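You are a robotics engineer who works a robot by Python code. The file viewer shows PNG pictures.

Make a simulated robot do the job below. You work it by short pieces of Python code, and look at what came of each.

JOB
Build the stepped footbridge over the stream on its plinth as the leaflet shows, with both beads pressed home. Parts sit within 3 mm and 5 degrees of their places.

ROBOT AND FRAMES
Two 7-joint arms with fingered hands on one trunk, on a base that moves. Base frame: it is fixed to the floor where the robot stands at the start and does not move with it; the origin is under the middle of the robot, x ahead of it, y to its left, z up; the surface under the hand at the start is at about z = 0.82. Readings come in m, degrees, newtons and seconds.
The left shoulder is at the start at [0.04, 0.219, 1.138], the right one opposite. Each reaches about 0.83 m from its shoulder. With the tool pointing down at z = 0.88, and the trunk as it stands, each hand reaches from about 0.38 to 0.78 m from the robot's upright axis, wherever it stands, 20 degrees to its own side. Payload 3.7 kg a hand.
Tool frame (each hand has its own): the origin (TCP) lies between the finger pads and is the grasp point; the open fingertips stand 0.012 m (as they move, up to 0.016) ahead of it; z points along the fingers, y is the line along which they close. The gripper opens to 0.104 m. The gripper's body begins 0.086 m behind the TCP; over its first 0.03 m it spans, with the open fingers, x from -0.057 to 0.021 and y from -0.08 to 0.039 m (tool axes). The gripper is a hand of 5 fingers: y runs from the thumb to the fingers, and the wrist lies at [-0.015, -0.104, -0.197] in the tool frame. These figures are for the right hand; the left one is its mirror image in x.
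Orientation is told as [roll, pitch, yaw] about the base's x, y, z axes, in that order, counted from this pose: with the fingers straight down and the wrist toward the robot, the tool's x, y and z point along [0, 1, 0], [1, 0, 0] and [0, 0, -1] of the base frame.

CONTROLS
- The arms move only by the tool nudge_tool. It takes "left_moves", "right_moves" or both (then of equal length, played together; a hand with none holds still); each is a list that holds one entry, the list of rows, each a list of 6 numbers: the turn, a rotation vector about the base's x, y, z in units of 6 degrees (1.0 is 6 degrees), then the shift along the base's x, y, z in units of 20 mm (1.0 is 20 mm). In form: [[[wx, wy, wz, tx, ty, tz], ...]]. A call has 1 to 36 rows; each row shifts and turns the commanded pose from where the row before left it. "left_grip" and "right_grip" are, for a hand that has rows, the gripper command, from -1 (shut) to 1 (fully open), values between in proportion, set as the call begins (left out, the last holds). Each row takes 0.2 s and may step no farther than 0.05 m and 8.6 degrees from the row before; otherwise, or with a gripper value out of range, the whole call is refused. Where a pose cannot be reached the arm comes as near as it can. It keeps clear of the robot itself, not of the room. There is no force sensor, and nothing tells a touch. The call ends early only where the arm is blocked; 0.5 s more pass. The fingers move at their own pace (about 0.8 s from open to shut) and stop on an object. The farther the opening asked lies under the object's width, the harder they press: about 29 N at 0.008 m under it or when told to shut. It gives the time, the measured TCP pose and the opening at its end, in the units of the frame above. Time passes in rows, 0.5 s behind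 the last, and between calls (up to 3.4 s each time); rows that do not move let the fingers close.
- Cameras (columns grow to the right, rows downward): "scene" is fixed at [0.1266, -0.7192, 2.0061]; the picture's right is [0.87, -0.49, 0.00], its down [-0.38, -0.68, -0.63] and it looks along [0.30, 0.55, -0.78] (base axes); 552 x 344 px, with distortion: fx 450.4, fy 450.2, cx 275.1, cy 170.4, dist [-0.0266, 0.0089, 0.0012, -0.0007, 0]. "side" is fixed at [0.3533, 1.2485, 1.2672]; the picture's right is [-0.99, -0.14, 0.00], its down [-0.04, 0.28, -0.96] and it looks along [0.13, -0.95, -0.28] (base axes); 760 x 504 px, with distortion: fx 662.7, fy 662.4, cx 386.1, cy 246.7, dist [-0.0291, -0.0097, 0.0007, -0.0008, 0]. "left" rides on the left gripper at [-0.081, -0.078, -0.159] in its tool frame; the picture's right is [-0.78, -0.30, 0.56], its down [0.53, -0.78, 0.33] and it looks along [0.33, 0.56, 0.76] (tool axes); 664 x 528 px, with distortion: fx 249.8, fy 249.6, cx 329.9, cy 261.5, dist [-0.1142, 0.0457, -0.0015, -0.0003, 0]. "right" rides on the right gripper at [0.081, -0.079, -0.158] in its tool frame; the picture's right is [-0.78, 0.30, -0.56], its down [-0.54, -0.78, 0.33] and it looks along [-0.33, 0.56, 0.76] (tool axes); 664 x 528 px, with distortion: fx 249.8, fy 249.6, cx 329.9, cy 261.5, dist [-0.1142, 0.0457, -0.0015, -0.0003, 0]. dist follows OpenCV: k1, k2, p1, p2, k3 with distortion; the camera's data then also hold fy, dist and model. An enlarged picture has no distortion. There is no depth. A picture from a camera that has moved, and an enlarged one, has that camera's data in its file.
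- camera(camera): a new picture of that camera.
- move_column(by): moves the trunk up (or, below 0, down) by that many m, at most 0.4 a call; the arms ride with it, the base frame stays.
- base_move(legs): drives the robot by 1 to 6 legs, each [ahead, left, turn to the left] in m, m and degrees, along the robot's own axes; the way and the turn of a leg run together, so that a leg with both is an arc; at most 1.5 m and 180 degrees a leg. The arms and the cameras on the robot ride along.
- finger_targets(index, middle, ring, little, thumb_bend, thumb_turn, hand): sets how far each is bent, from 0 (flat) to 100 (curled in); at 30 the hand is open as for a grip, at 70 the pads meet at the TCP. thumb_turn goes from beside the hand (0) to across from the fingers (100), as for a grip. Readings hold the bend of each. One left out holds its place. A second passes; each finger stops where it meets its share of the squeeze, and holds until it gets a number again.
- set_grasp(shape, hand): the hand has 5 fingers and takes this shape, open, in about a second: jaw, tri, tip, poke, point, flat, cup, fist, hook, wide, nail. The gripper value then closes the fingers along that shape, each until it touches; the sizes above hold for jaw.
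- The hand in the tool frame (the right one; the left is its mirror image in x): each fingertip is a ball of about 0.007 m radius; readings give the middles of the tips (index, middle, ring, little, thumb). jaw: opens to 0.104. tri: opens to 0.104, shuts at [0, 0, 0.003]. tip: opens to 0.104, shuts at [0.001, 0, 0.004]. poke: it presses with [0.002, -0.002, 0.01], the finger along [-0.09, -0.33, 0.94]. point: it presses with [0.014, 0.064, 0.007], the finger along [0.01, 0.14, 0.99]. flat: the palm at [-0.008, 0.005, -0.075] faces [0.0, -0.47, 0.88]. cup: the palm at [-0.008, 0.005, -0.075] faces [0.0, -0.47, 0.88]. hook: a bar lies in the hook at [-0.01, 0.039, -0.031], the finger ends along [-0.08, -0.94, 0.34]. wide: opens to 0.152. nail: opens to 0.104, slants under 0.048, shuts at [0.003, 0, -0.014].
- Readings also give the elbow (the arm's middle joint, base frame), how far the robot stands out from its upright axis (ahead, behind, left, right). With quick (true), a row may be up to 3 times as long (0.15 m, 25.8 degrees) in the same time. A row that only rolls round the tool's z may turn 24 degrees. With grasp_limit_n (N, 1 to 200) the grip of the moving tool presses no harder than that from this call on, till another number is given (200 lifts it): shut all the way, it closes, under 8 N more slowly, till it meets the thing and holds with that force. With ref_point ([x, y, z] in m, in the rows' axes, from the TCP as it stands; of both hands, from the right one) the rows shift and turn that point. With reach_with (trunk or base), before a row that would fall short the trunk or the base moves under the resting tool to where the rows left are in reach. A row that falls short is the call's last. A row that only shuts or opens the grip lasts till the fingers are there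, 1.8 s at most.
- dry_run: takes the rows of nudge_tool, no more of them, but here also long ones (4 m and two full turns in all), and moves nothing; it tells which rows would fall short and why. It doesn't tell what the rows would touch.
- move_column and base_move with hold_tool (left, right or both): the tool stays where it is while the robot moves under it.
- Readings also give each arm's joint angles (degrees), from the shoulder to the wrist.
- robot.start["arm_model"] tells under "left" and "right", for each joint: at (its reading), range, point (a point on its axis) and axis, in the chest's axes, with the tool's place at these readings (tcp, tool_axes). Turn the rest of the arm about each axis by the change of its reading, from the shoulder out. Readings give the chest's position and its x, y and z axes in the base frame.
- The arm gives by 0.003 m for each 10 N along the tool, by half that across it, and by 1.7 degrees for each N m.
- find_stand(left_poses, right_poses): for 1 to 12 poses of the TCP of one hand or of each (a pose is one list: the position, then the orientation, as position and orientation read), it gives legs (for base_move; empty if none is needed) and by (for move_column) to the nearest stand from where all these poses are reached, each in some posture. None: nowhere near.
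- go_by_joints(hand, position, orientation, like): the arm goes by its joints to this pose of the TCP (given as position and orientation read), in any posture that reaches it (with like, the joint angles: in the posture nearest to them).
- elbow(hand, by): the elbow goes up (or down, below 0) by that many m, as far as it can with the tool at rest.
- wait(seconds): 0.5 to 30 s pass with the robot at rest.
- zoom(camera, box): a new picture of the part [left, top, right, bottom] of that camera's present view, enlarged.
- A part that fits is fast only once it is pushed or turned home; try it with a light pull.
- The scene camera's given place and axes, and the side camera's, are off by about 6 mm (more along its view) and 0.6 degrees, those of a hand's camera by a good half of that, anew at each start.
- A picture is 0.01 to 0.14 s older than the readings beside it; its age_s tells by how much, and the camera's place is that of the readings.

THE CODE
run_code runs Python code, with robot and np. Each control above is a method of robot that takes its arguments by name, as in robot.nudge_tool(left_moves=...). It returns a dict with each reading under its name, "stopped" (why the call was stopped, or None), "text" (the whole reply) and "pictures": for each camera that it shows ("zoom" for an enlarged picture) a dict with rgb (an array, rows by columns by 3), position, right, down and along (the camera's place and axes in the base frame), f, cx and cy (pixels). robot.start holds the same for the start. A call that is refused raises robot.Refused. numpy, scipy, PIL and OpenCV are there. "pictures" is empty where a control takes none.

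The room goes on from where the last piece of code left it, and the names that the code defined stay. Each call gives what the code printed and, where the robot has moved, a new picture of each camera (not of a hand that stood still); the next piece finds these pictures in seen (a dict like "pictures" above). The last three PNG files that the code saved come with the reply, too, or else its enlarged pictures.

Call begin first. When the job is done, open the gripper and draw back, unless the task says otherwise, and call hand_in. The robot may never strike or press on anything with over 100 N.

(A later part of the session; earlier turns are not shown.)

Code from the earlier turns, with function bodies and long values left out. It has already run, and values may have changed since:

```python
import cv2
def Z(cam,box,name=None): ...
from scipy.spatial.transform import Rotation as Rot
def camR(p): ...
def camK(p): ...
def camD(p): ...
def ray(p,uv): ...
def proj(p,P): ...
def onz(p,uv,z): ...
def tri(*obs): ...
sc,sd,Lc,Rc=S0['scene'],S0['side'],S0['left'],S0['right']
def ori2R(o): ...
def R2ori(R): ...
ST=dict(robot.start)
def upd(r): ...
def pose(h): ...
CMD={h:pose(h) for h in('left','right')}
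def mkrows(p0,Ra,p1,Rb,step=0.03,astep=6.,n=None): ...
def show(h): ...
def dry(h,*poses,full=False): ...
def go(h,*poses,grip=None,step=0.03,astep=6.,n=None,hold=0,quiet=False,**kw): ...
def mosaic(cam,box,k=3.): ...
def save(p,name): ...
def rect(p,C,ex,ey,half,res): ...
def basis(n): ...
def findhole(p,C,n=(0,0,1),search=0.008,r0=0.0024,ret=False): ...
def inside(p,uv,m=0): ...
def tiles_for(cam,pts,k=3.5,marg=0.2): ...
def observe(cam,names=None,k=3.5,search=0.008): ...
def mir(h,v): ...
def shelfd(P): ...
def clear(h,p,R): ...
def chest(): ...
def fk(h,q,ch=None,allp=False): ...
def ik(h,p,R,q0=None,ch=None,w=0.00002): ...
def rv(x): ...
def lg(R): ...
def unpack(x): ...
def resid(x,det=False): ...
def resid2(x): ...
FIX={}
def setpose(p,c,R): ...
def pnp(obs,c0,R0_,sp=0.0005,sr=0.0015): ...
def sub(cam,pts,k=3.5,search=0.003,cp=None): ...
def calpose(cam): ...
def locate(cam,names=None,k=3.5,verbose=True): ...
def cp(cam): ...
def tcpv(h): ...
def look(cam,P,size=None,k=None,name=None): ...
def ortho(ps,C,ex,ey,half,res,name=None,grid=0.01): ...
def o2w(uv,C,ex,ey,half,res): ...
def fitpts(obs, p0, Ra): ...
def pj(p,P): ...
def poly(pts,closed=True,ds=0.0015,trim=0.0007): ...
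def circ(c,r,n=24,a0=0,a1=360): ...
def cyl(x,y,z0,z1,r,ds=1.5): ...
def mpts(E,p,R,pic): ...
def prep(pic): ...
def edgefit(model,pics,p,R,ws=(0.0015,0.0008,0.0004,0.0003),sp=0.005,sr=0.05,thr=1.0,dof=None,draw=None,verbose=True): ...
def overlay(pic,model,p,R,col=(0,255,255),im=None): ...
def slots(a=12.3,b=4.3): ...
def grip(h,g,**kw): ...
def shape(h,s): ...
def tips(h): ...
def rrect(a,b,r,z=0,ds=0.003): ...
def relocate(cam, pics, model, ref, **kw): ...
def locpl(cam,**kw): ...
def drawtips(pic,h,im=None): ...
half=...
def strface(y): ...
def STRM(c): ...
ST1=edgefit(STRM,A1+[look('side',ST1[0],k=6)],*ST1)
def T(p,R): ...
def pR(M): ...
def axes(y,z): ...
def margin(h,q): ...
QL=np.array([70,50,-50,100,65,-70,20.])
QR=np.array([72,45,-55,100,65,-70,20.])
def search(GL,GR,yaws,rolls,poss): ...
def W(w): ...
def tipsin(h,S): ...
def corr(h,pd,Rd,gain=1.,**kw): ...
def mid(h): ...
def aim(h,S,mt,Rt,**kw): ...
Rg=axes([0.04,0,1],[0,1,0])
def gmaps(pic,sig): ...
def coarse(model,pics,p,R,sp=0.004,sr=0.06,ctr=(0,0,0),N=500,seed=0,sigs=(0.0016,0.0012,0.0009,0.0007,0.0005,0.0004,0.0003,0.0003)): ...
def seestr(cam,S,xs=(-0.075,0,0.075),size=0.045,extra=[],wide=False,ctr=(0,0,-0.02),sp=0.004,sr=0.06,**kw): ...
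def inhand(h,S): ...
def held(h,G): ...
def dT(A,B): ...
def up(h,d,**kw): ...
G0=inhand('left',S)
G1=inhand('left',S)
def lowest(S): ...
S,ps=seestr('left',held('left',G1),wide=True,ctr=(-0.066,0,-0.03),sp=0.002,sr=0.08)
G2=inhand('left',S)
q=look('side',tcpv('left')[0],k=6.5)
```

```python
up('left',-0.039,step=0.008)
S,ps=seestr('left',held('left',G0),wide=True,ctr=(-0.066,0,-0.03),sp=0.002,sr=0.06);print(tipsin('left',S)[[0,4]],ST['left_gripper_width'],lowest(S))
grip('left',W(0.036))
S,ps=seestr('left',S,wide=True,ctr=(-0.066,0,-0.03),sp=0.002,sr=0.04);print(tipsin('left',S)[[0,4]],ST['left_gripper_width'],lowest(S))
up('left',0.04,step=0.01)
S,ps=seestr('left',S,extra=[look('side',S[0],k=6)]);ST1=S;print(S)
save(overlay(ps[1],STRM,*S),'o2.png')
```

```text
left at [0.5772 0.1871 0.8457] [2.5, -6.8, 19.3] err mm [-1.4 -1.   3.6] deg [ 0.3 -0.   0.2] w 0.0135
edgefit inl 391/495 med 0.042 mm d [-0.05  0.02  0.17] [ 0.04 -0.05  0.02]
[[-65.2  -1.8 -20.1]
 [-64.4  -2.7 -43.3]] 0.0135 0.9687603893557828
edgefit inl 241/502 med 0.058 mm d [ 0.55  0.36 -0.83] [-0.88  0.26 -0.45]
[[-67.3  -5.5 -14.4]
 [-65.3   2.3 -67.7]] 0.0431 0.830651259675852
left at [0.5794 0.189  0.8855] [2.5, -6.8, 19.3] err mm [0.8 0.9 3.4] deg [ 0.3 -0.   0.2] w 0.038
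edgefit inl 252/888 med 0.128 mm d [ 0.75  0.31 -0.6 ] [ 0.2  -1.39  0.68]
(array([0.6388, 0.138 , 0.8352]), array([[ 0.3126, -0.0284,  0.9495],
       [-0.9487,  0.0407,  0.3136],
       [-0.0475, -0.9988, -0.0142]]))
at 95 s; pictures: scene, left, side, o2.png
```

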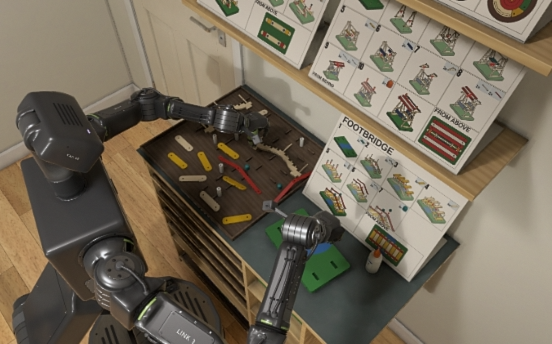

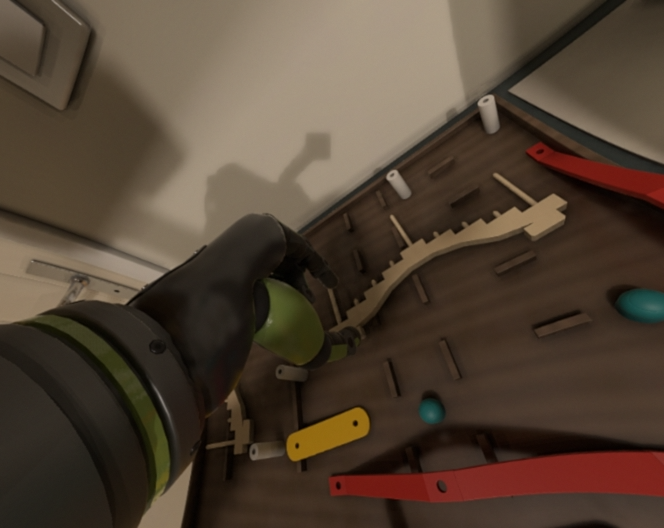

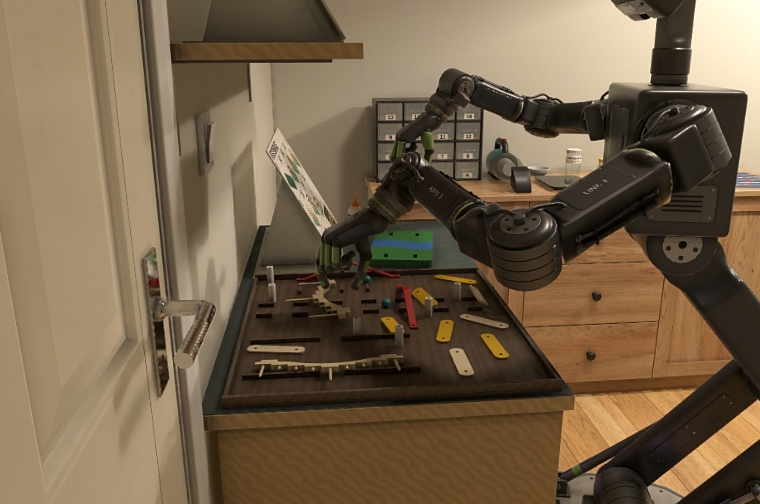

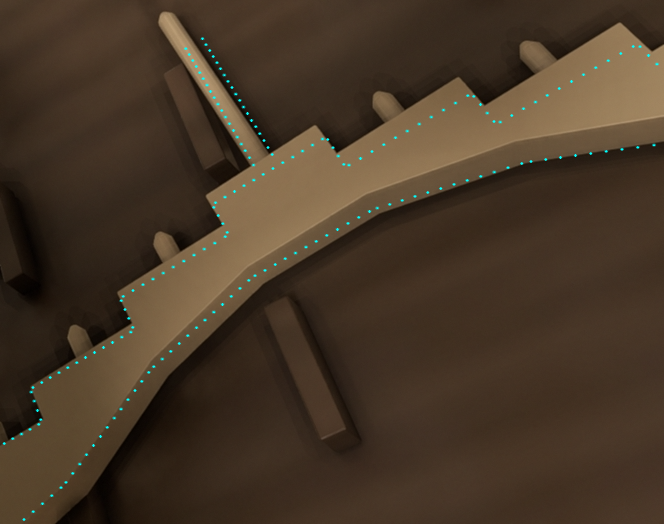

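```python
S,ps=seestr('left',ST1,extra=[look('side',ST1[0],k=6)],wide=True,sp=0.005,sr=0.06);ST1=S;print(S)
a=look('left',S[0]+S[1]@[0.088,0,-0.05],k=6.5);b=look('side',S[0]+S[1]@[0,0,-0.03],k=6.5)
save(np.hstack([a['rgb'][:504],overlay(b,STRM,*S)]),'o2.png')
up('left',0.03)
shape('left','tri');grip('left',W(0.034),grasp_limit_n=200);print(tips('left'))
Rg=axes([0,0,1],[0,1,0])
aim('left',S,[0,-30,-9.4],Rg)
S,ps=seestr('left',S,xs=(0.0,0.075));print(tipsin('left',S)[[0,1,4]])
save(drawtips(ps[0],'left',overlay(ps[0],STRM,*S)),'o1.png')
```

```text
edgefit inl 529/889 med 0.088 mm d [0.03 0.03 0.15] [-0.17 -0.2  -0.13]
(array([0.6411, 0.1392, 0.836 ]), array([[ 0.3475, -0.0168,  0.9375],
       [-0.9367,  0.0384,  0.3479],
       [-0.0419, -0.9991, -0.0023]]))
Traceback (most recent call last):
  File "code34", line 3, in <module>
    save(np.hstack([a['rgb'][:504],overlay(b,STRM,*S)]),'o2.png')
         ~~~~~~~~~^^^^^^^^^^^^^^^^^^^^^^^^^^^^^^^^^^^^^
ValueError: all the input array dimensions except for the concatenation axis must match exactly, but along dimension 0, the array at index 0 has size 504 and the array at index 1 has size 505
at 95 s; pictures: 382_zoom.png, 383_zoom.png, 384_zoom.png
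```

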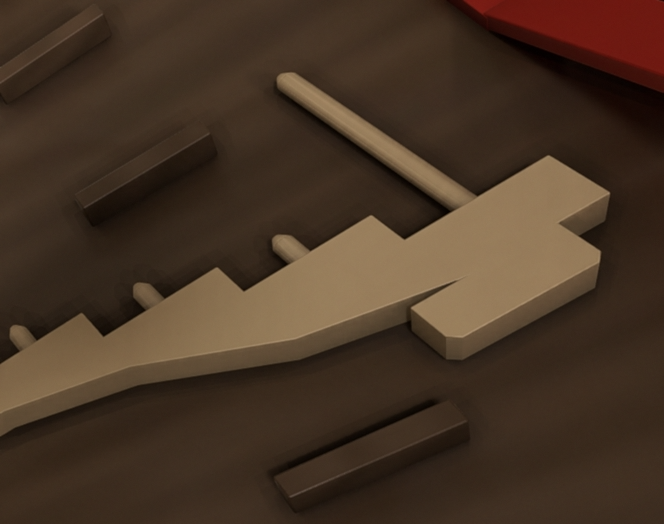

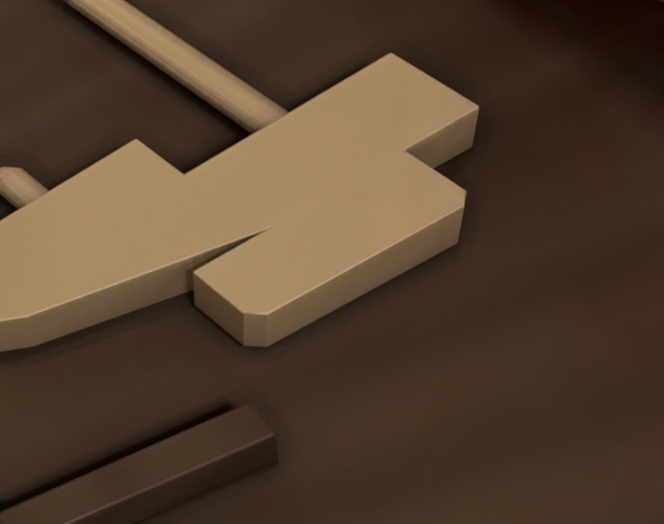

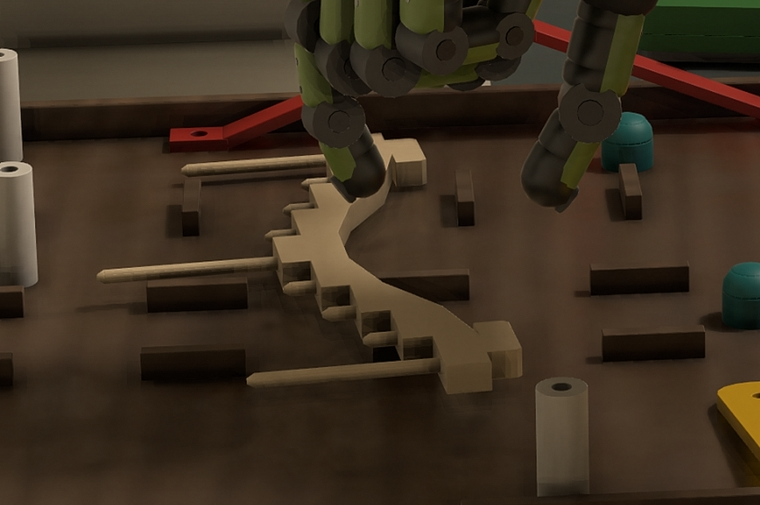

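```python
def hs(*ims):
    ims=[i['rgb'] if isinstance(i,dict) else i for i in ims];H=max(i.shape[0] for i in ims)
    return np.hstack([np.pad(i,((0,H-i.shape[0]),(0,0),(0,0))) for i in ims])
locate('left')
sdz=look('side',ST1[0],k=6.5)
S,ps=seestr('left',ST1,extra=[sdz]);ST1=S;print(S)
ex_=np.array([0.3475,-0.9367,0]);ex_/=np.linalg.norm(ex_);ey_=np.cross(ex_,[0,0,1.]);C_=np.r_[S[0][:2],0.8346]
a=ortho(ps,C_,ex_,ey_,(0.07,0.06),0.0002,'o1.png')
b=ortho(sdz,C_,ex_,ey_,(0.07,0.06),0.0002,'o2.png')
```

```text
locate left 9 shift [-1.42  1.4  -0.48] maxres 0.09
edgefit inl 783/890 med 0.049 mm d [-1.11  1.29 -0.16] [ 0.4  -0.05  0.13]
(array([0.64  , 0.1404, 0.8358]), array([[ 0.3497, -0.016 ,  0.9367],
       [-0.9356,  0.0454,  0.35  ],
       [-0.0481, -0.9988,  0.0009]]))
at 95 s; pictures: o1.png, o2.png
```

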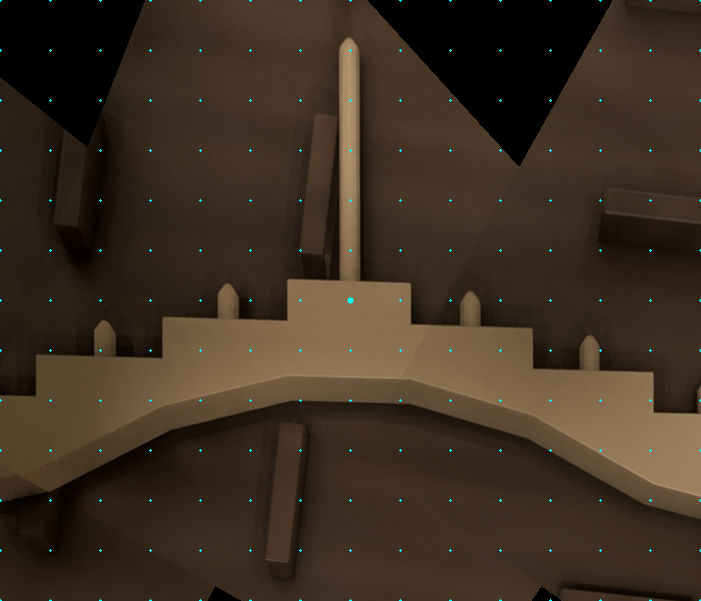

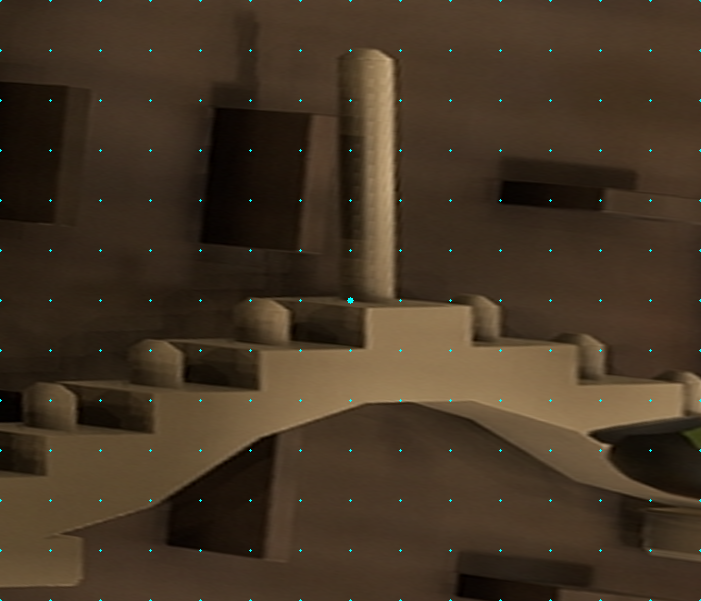

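```python
up('left',0.01)
Rg=axes([0.24,0,1],[0,1,0])
grip('left',W(0.030));print(tips('left')[[0,4]])
aim('left',S,[4.8,-45,-9.4],Rg);aim('left',S,[4.8,-18,-9.4],Rg,step=0.01)
S,ps=seestr('left',ST1,xs=(0.01,0.075));print(tipsin('left',S)[[0,4]])
aim('left',S,[4.8,-1.0,-9.4],Rg,step=0.006)
S,ps=seestr('left',S,xs=(0.01,0.075));print(tipsin('left',S)[[0,4]])
q=look('side',tcpv('left')[0],k=6.5)
save(hs(drawtips(ps[0],'left',overlay(ps[0],STRM,*S)),q),'o1.png')
```

```text
left at [0.5777 0.1899 0.8964] [2.5, -6.8, 19.3] err mm [-0.9  1.8  4.3] deg [ 0.3 -0.   0.2] w 0.038
[[ 0.0001  0.0207  0.0027]
 [ 0.0003 -0.0217  0.0033]]
left at [0.6342 0.1255 0.8841] [2.5, 0.6, 6.9] err mm [-0.9 -3.1  4.7] deg [ 0.2 -0.1  0.1] w 0.0287
left at [0.6355 0.1344 0.8553] [2.4, 0.7, 7.0] err mm [ 1.  -0.2  2.9] deg [-0.1 -0.   0.1] w 0.0287
edgefit inl 295/359 med 0.047 mm d [ 0.59 -0.81 -0.14] [ 0.05 -0.51  0.14]
[[  6.9 -15.4  15.2]
 [ -3.2 -17.2 -28.7]]
left at [0.6338 0.131  0.8398] [2.8, 0.2, 6.8] err mm [ 0.9 -0.5  2.8] deg [-0.   0.1 -0.3] w 0.0287
edgefit inl 292/357 med 0.046 mm d [ 0.4   0.49 -0.68] [ 0.14  0.25 -0.19]
[[ 10.5  -1.   11.8]
 [  0.4  -2.2 -32.1]]
at 100 s; pictures: scene, left, side, o1.png
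```

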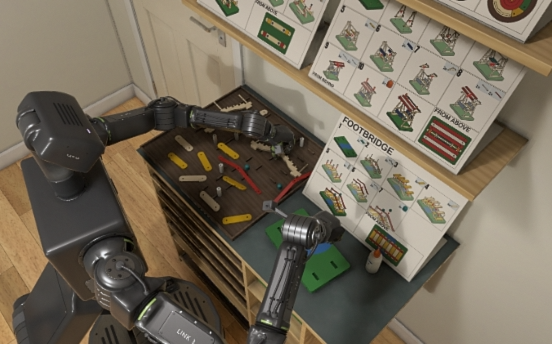

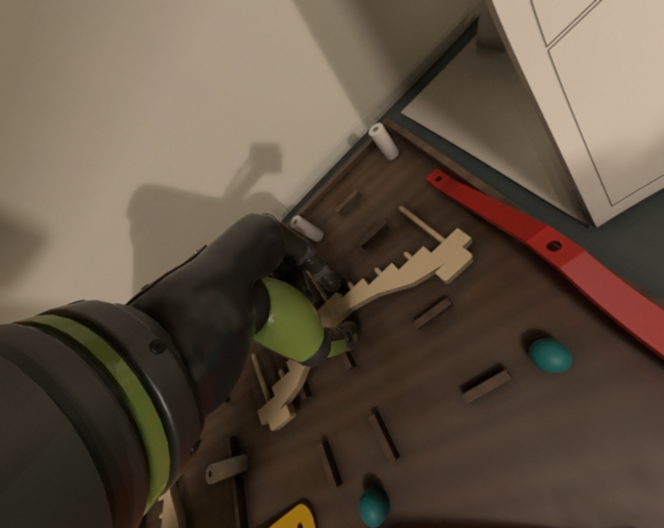

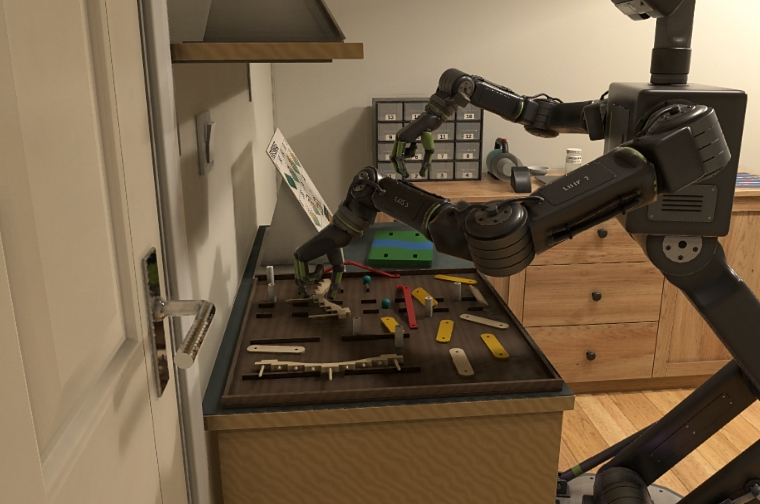

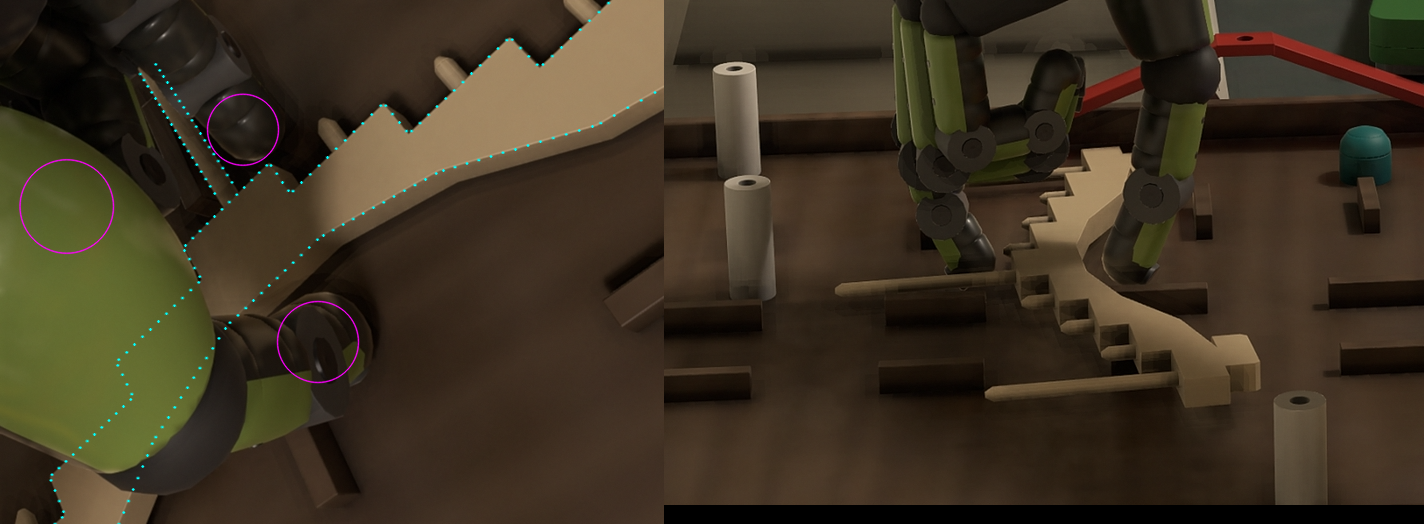

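```python
aim('left',S,[4.8,-0.8,-9.4],Rg,gain=0.7)
grip('left',-1,grasp_limit_n=8)
S,ps=seestr('left',S,xs=(0.02,0.08,-0.08),wide=True,sp=0.002,sr=0.04);G0=inhand('left',S);print(tipsin('left',S)[[0,4]],ST['left_gripper_width'],lowest(S))
up('left',0.016,step=0.008)
S,ps=seestr('left',held('left',G0),xs=(0.02,0.08,-0.08),wide=True,sp=0.002,sr=0.08);G1=inhand('left',S);print(dT(G0,G1),tipsin('left',S)[[0,4]],ST['left_gripper_width'],lowest(S))
upd(robot.wait(seconds=3))
S,ps=seestr('left',held('left',G1),xs=(0.02,0.08,-0.08),wide=True,sp=0.002,sr=0.04);G2=inhand('left',S);print(dT(G1,G2),tipsin('left',S)[[0,4]],ST['left_gripper_width'],lowest(S))
q=look('side',tcpv('left')[0],k=6.5)
save(hs(drawtips(ps[0],'left',overlay(ps[0],STRM,*S)),overlay(q,STRM,*S)),'o1.png')
```

```text
left at [0.6335 0.1319 0.8384] [2.8, 0.2, 7.4] err mm [ 0.2 -0.3  1.9] deg [-0.1  0.   0.2] w 0.0287
edgefit inl 380/505 med 0.046 mm d [-0.03 -0.03  0.17] [-0.18  0.09 -0.04]
[[  7.4   0.6   4.5]
 [  3.   -0.3 -24.4]] 0.0141 -0.2944234779698185
left at [0.6329 0.1337 0.853 ] [2.8, 0.2, 7.4] err mm [-0.4  1.5  0.5] deg [-0.1  0.   0.2] w 0.0132
edgefit inl 385/519 med 0.046 mm d [-0.01 -0.03  0.16] [-0.09 -0.04 -0.03]
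(array([ 0.1,  0.2, -0.1]), array([ 0.3, -0.5, -0.3])) [[  7.4   0.4   4.5]
 [  2.8  -0.7 -24.4]] 0.0132 14.715600686894703
edgefit inl 388/521 med 0.047 mm d [-0.01 -0.02  0.17] [-0.06 -0.1  -0.03]
(array([ 0.2, -0. , -0.2]), array([-1.2, -2.6,  0. ])) [[  7.5   0.6   5.3]
 [  2.5   0.  -23.7]] 0.0143 15.062048709992503
at 106 s; pictures: scene, left, side, o1.png
```

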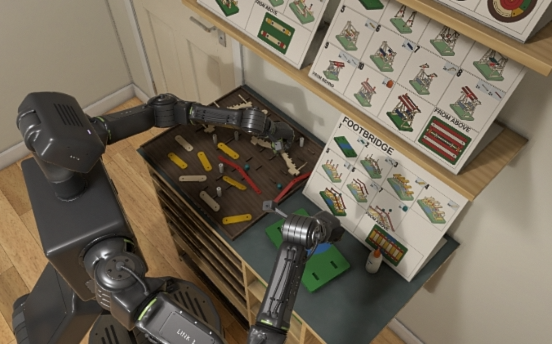

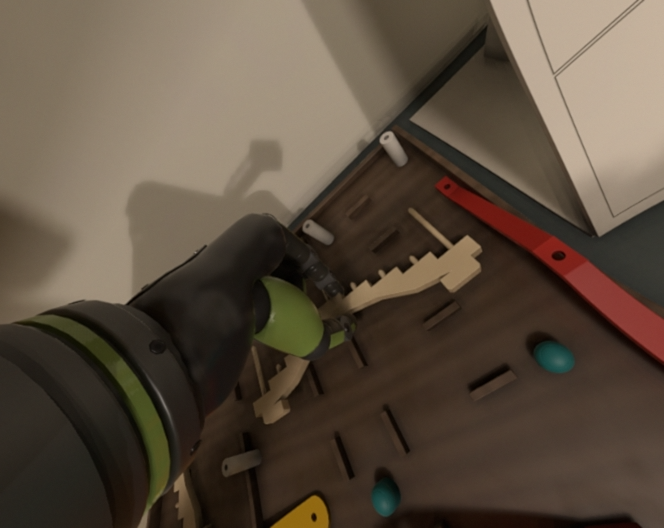

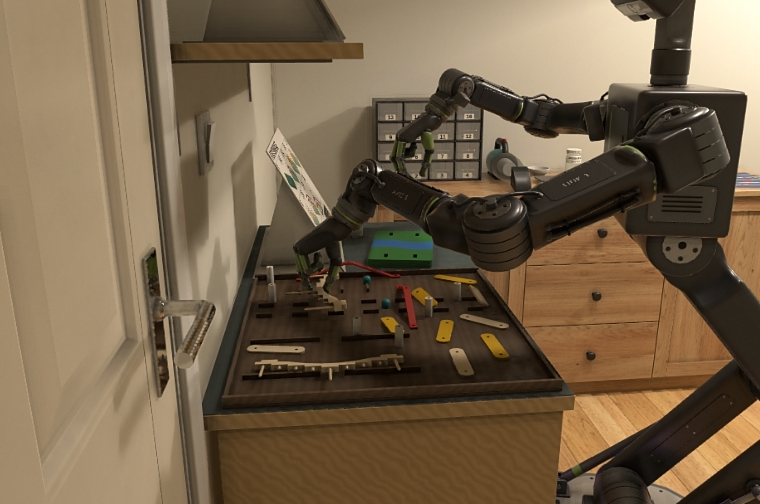

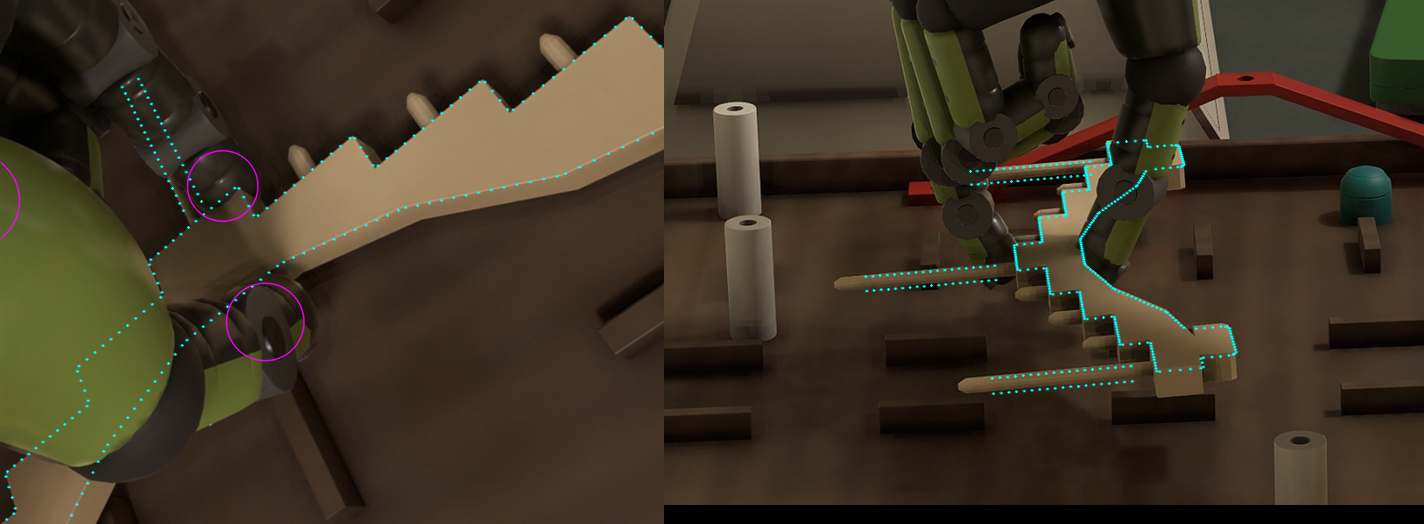

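```python
up('left',[-0.02,0,0.06],step=0.012)
S,ps=seestr('left',held('left',G2),xs=(0.02,0.08,-0.08),wide=True,sp=0.002,sr=0.05);G3=inhand('left',S);print(dT(G2,G3),tipsin('left',S)[[0,4]],ST['left_gripper_width'])
GLh=np.linalg.inv(G3)
GRa=T([0.041,0,-0.0205+0.003],axes([0,1,0],[0,0,-1]))
res=search(GLh,GRa,[-110,-125,-140,-155,-170],[-40,-55,-70,-85],[(0.45,0.0,0.98),(0.48,-0.08,0.98),(0.45,0.08,0.98)])
for r in res[:10]: print(r)
```

```text
left at [0.6132 0.1311 0.9135] [2.8, 0.2, 7.4] err mm [-0.1 -1.1  1. ] deg [-0.1  0.   0.2] w 0.0142
edgefit inl 312/515 med 0.076 mm d [ 0.06 -0.02  0.05] [ 0.06 -0.06  0.01]
(array([0. , 0.4, 0.2]), array([-0.2,  0.6,  0.2])) [[  7.5   0.1   5.2]
 [  2.7  -0.3 -23.9]] 0.0142
(np.float64(37.8), -170, -85, (0.48, -0.08, 0.98), array([ 70.3,  14.8, -55.7,  86.9,  85.8, -75.5, -25.9]), array([ 64. ,  49.5, -61.5, 101.3, 114. , -72.3, 123.8]), np.float64(0.07), np.float64(0.193))
(np.float64(34.900000000000006), -155, -85, (0.45, 0.0, 0.98), array([ 67.6,  32.5, -56.1, 109.1,  80.8, -71.2,  -5.4]), array([ 66.7,  36.8, -64.2,  96.8, 114.1, -78.6, 119.4]), np.float64(0.109), np.float64(0.164))
(np.float64(33.69999999999999), -170, -85, (0.45, 0.0, 0.98), array([ 66.1,  28.8, -51.8, 100.7,  91. , -77.5, -25.8]), array([ 63.1,  40.8, -62.4, 108.5, 104. , -67.3, 138.3]), np.float64(0.078), np.float64(0.201))
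(np.float64(32.7), -155, -85, (0.45, 0.08, 0.98), array([ 63. ,  44.2, -49.2, 111.3,  89.2, -72.6, -15.4]), array([ 66.5,  24.1, -63.9,  92.6, 106.9, -76.6, 126.4]), np.float64(0.091), np.float64(0.149))
(np.float64(32.599999999999994), -170, -70, (0.48, -0.08, 0.98), array([ 60.6,  19.8, -49.8,  92.8,  89. , -64.5, -33.5]), array([ 69.8,  45.5, -62.3, 103.8, 102.5, -82.4, 135. ]), np.float64(0.095), np.float64(0.171))
(np.float64(28.799999999999997), -155, -70, (0.45, 0.0, 0.98), array([ 57.5,  39.6, -51.9, 115.2,  80.6, -54.8, -11.8]), array([ 72.3,  33.6, -65.5, 100. , 103.5, -85.8, 129.2]), np.float64(0.137), np.float64(0.148))
(np.float64(28.599999999999994), -155, -70, (0.45, 0.08, 0.98), array([ 49.8,  49.8, -41. , 115.4,  93.2, -57.8, -25.3]), array([ 71.7,  20.1, -64.9,  94.2,  97. , -85.9, 135.6]), np.float64(0.121), np.float64(0.131))
(np.float64(28.099999999999994), -155, -85, (0.48, -0.08, 0.98), array([ 71.5,  18.1, -60.3,  95.8,  75.5, -69.9,  -4.3]), array([ 66.6,  43.2, -61.5,  88.7, 118.6, -86.9, 108. ]), np.float64(0.1), np.float64(0.157))
(np.float64(24.700000000000003), -140, -85, (0.45, 0.08, 0.98), array([ 64.9,  46.8, -53.3, 119. ,  77. , -69.2,   6.2]), array([ 69. ,  18. , -63.4,  78.7, 112.2, -90.3, 109.2]), np.float64(0.123), np.float64(0.117))
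(np.float64(24.599999999999994), -170, -85, (0.45, 0.08, 0.98), array([ 62. ,  39.1, -45.3, 102.6,  97.5, -81.3, -33.8]), array([ 60.5,  25.7, -59.5, 104.3,  92.3, -70.1, 147.4]), np.float64(0.062), np.float64(0.185))
at 108 s; pictures: scene, left, side, 423_zoom.png, 424_zoom.png, 425_zoom.png
```

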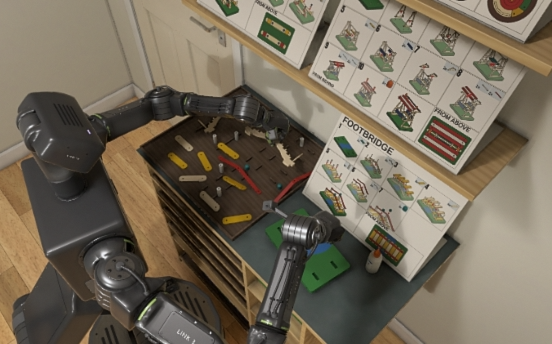

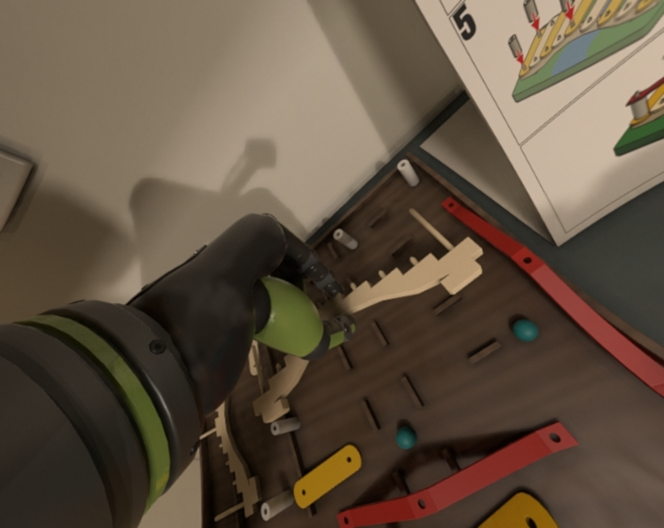

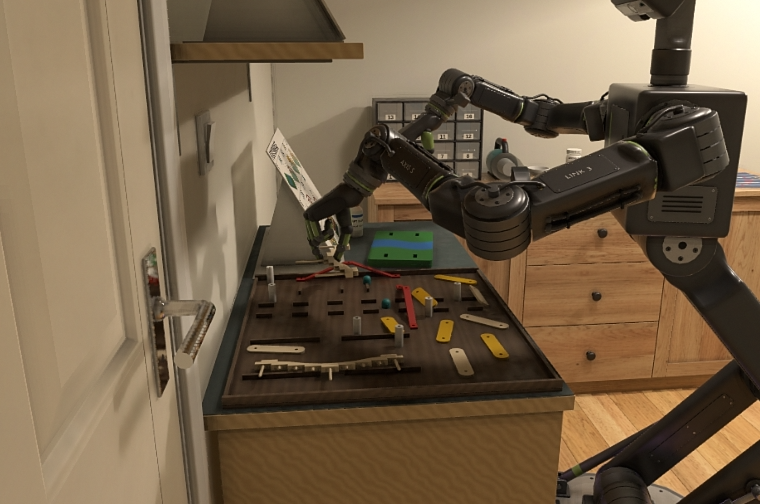

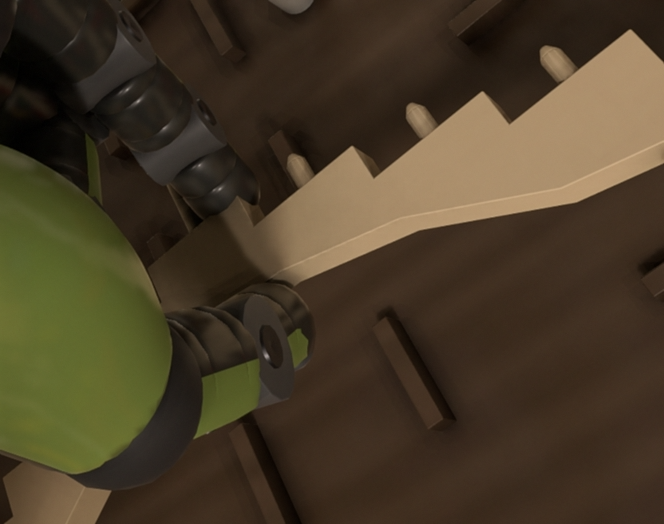

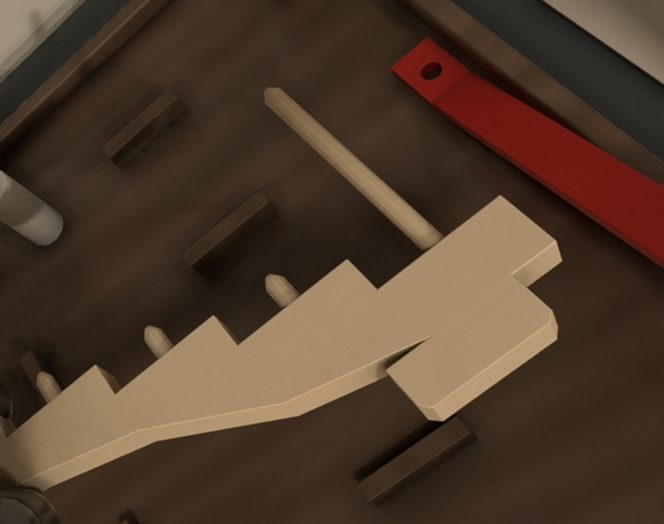

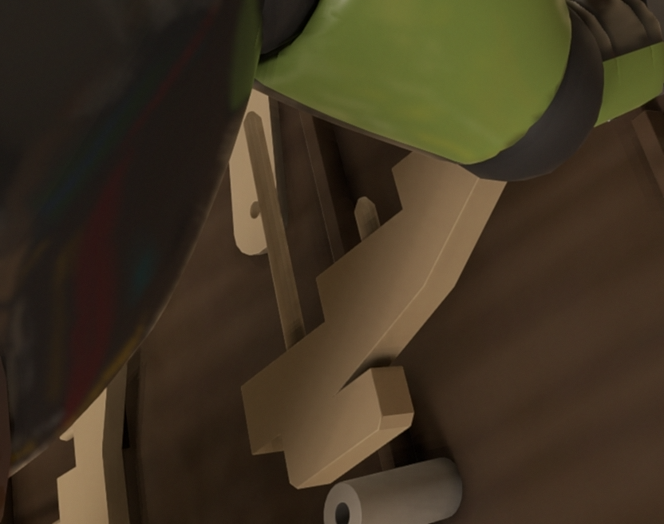

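```python
HO=T((0.46,-0.02,0.97),Rot.from_euler('xz',[-86,-163],degrees=True).as_matrix())
pl=pR(HO@GLh); pr=pR(HO@GRa); pre=(pr[0]-pr[1][:,2]*0.11,pr[1])
print(pl[0],R2ori(pl[1]),pr[0],R2ori(pr[1]),ik('left',*pl,QL),ik('right',*pr,QR),ik('right',*pre,QR))
dry('left',([0.53,0.12,0.97],None or CMD['left'][1]),pl)
dry('right',([0.47,-0.2,0.99],pre[1]),pre,pr)
```

```text
[ 0.4532 -0.013   0.9732] [  1.0205  -6.4401 -81.5163] [ 0.4157 -0.0153  0.9688] [ -0.  86. -73.] (array([ 67.5,  26.9, -55.9, 100.9,  84.6, -73.6, -16.8]), 0.0) (array([ 63.6,  41.4, -63.1, 100.6, 111.9, -72.6, 123.6]), 0.0) (array([ 64.3,  50.1, -59.9,  90.3, 120. , -83.4, 108.8]), 0.0)
every row is in reach
left fingertips at the last pose, as now bent (base frame): [[0.455, -0.028, 0.973], [0.459, -0.004, 1.034], [0.476, 0.001, 1.041], [0.487, 0.005, 1.046], [0.451, 0.002, 0.971]]
every row is in reach
right fingertips at the last pose, as now bent (base frame): [[0.423, -0.01, 0.948], [0.406, -0.015, 0.948], [0.408, -0.075, 0.979], [0.399, -0.084, 0.981], [0.414, -0.011, 0.989]]
at 108 s; pictures: scene, side
```

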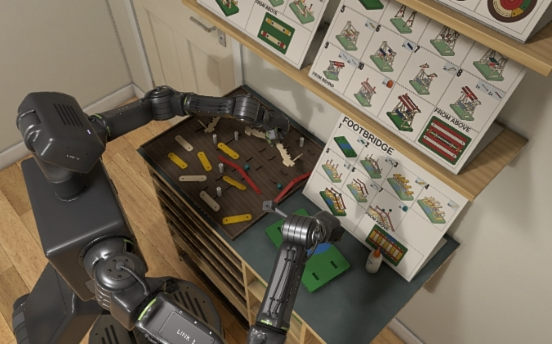

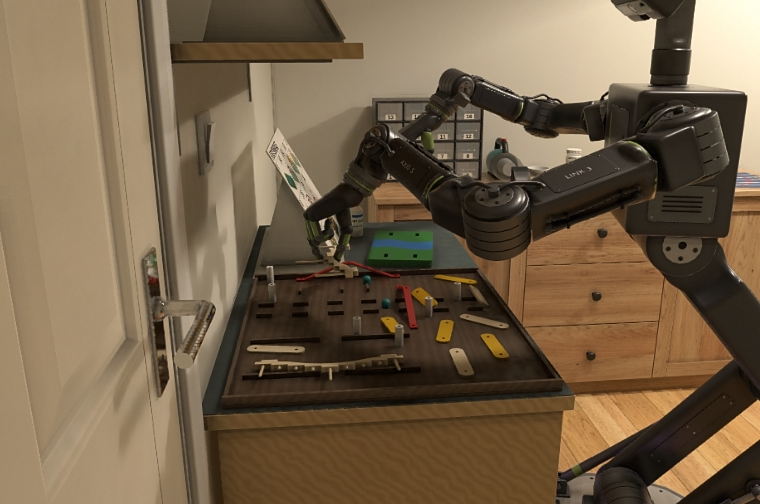

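```python
LB=onz(setpose(sd,*FIX['side']),(346,271),0.82);print('leaflet bottom-left',LB)
ln=np.cross(np.array([0.8615,-0.3944,1.0837])-[0.7616,0.0105,1.0835],np.array([0.7616,0.0105,1.0835])-LB);ln/=np.linalg.norm(ln);ln*=-np.sign(ln[0]);print(ln)
def leafd(P):
    d=(P-LB)@ln; a=(P-LB)@np.array([-0.24,0.971,0]); return np.hypot(max(d,0),max(a,0)) if P[2]<1.13 else 1.
def pathclear(h,*poses):
    p,R=CMD[h];ms=ml=mz=9
    for q,Q in poses:
        Q=R if Q is None else ori2R(Q) if np.ndim(Q)==1 else Q;q=np.array(q,float);w=lg(Q@R.T)
        for s_ in np.linspace(0,1,12):
            a=p+(q-p)*s_;A=rv(w*s_)@R
            for pt,r in (([-0.015,-0.104,-0.197],0.05),([0.081,-0.079,-0.158],0.035),([-0.02,0.04,-0.06],0.025),([0,0,0],0.015),([-0.045,0.0,-0.05],0.018)):
                X=a+A@mir(h,pt);ms=min(ms,shelfd(X)-r);ml=min(ml,leafd(X)-r);mz=min(mz,X[2]-r)
        p,R=q,Q
    print(h,'clear shelf %.3f leaflet %.3f lowest z %.3f'%(ms,ml,mz));return ms,ml,mz
a=pathclear('right',([0.47,-0.2,0.99],pre[1]),pre);b=pathclear('left',([0.53,0.12,0.97],None),pl)
if min(a[:2]+b[:2])>0.02:
    grip('right',W(0.026))
    go('right',([0.47,-0.2,0.99],pre[1]));show('right')
    go('left',([0.53,0.12,0.97],None),pl,step=0.02,astep=4)
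    go('right',pre)
    S,ps=seestr('left',held('left',G3),xs=(0.02,0.08,-0.08),wide=True,sp=0.002,sr=0.05);G4=inhand('left',S);print(dT(G3,G4),tipsin('left',S)[[0,4]],ST['left_gripper_width'])
    S2,ps2=seestr('right',S,xs=(0.04,-0.06),wide=True,sp=0.002,sr=0.01);print(tipsin('right',S2))
    save(hs(*[drawtips(q,'right',overlay(q,STRM,*S2)) for q in ps2]),'o1.png')
```

```text
leaflet bottom-left [ 0.6215 -0.0711  0.82  ]
[-0.8361 -0.206   0.5084]
right clear shelf 0.102 leaflet 0.169 lowest z 0.916
left clear shelf 0.101 leaflet 0.170 lowest z 0.897
right at [ 0.4708 -0.201   0.989 ] [-3.4, 85.8, -76.6] err mm [ 0.8 -1.  -1. ] deg [-0.3  0.2 -0.2] w 0.0255
right pos [ 0.4708 -0.201   0.989 ] ori [-3.4, 85.8, -76.6] w 0.0255 elbow [0.2306, -0.4638, 1.0648] J [66.9, 53.6, -57.7, 78.5, 122.8, -94.5, 99.4]
left at [ 0.4549 -0.0133  0.9731] [1.3, -6.5, -81.8] err mm [ 1.7 -0.3 -0.1] deg [-0.  -0.3 -0.3] w 0.0143
right at [ 0.4462 -0.1207  0.9755] [-2.7, 85.9, -75.7] err mm [-1.6 -0.5 -1. ] deg [-0.1  0.2 -0. ] w 0.0255
edgefit inl 336/519 med 0.048 mm d [ 0.02 -0.01  0.05] [-0.12 -0.03  0.01]
(array([-0.4, -0.3, -0.4]), array([ 1. , -0.6, -0.3])) [[  6.6   0.3   5.1]
 [  2.6  -0.4 -24.4]] 0.0143
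edgefit inl 280/412 med 0.074 mm d [-0.02  0.32 -0.09] [ 0.01 -0.02 -0.07]
[[ 36.1  23.5  87.2]
 [ 54.3  23.1  87.8]
 [ 70.   -3.4 148. ]
 [ 81.2  -3.9 153.7]
 [ 45.2 -17.8  88.4]]
at 120 s; pictures: scene, right, left, side, o1.png
```

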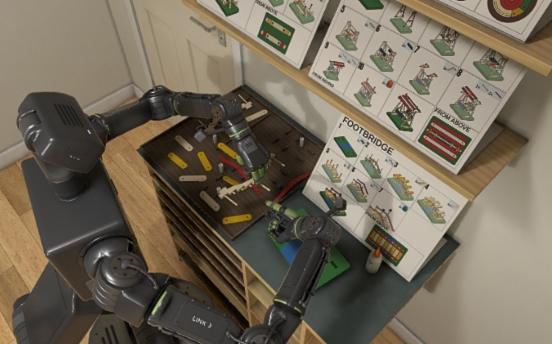

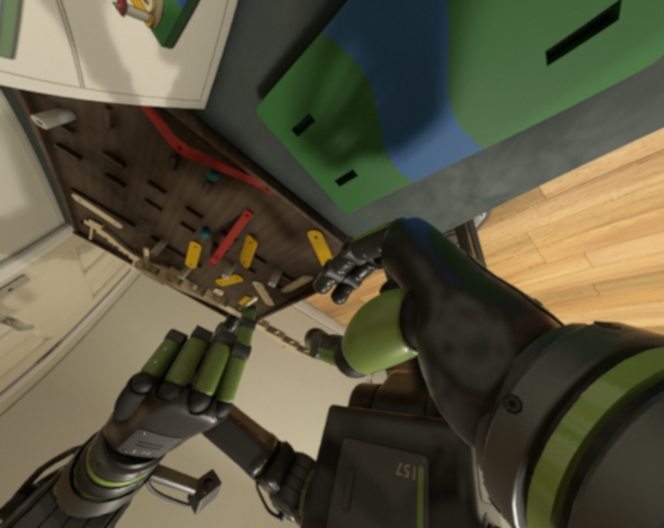

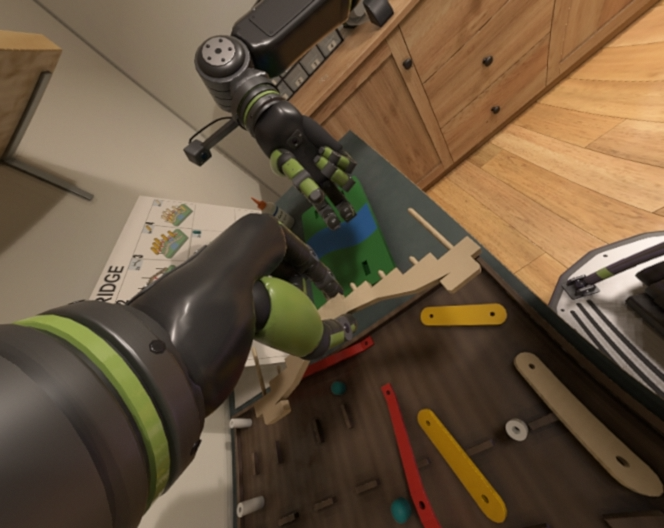

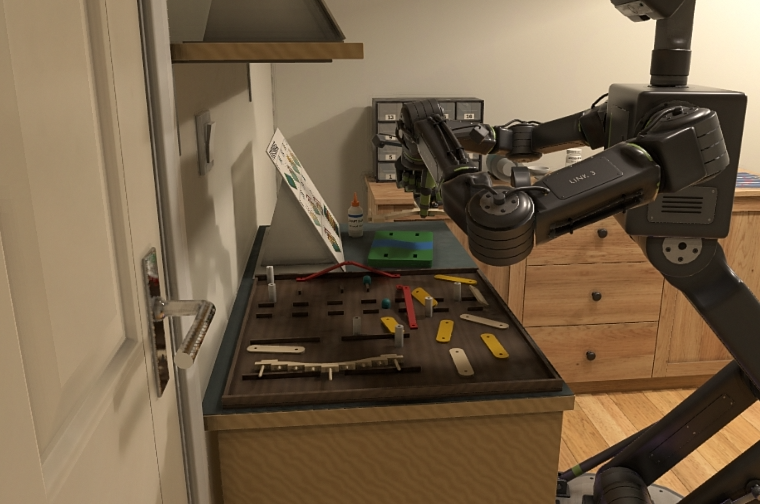

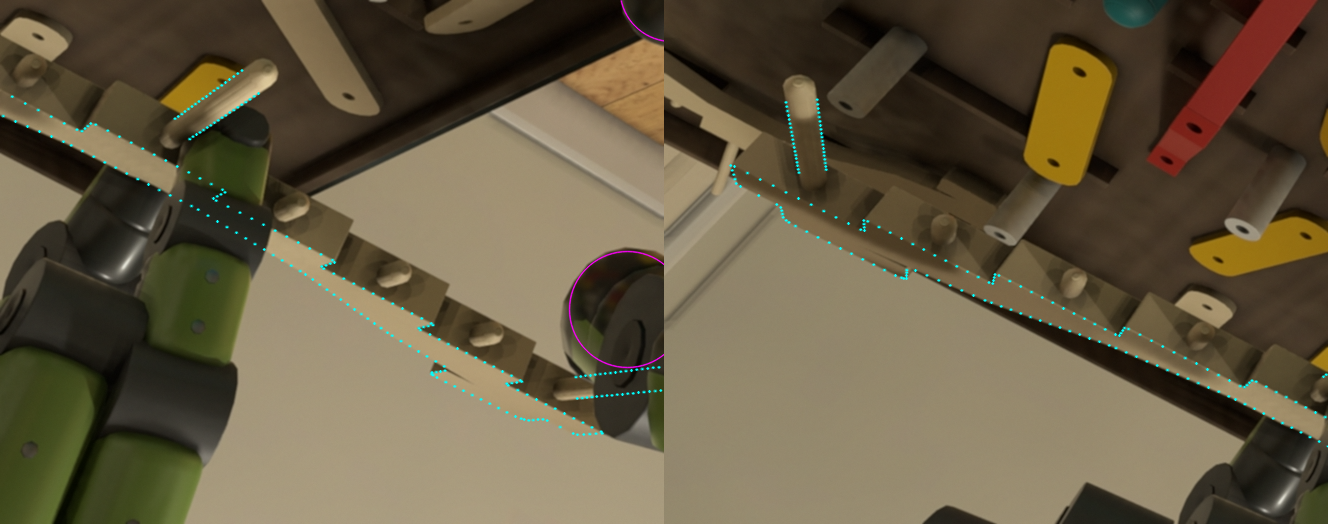

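```python
RgR=axes([0,1,0],[0,0,-1])
def both(Sg,G,hh='left',ho='right',xs=(0.045,0.09),xo=(0.04,-0.06)):
    S,ps=seestr(hh,held(hh,G),xs=(0.02,0.08,-0.08),wide=True,sp=0.001,sr=0.03,verbose=False)
    S2,ps2=seestr(ho,S,xs=xo,wide=True,sp=0.0015,sr=0.005,verbose=False)
    return S,ps,S2,ps2
aim('right',S2,[43,0,10],RgR,step=0.015)
S,ps,S2,ps2=both(S,G4);print(tipsin('right',S)[[0,1,4]],tipsin('right',S2)[[0,1,4]])
aim('right',S2,[43,0,-20.5],RgR,step=0.008)
S,ps,S2,ps2=both(S,G4);print(tipsin('right',S)[[0,1,4]],tipsin('right',S2)[[0,1,4]],dT(G4,inhand('left',S)))
def drawtips2(pic,h,im=None): return drawtips(pic,h,im)
save(hs(drawtips(ps[0],'right',overlay(ps[0],STRM,*S)),drawtips(ps2[0],'right',overlay(ps2[0],STRM,*S2))),'o1.png')
```

```text
right at [ 0.4266 -0.0452  0.9753] [-3.7, 85.3, -76.1] err mm [-0.1 -0.   2.8] deg [0.1 0.3 0.3] w 0.0255
[[ 32.6  16.7   9.7]
 [ 50.8  16.3  10.5]
 [ 41.7 -24.6  10.9]] [[ 32.9  18.1   8.5]
 [ 51.1  17.7   9.3]
 [ 41.9 -23.2   9.5]]
right at [ 0.4171 -0.0173  0.9672] [0.0, 85.0, -73.0] err mm [ 0.2  0.2 -0.1] deg [ 0.1  0.2 -0.1] w 0.0255
[[ 33.3  21.9 -20. ]
 [ 51.5  21.6 -19.4]
 [ 42.5 -19.4 -19.2]] [[ 33.4  22.6 -21.3]
 [ 51.6  22.2 -20.7]
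 [ 42.6 -18.7 -20.6]] (array([ 0., -0., -0.]), array([ 0.,  0., -0.]))
at 124 s; pictures: scene, right, side, o1.png
```

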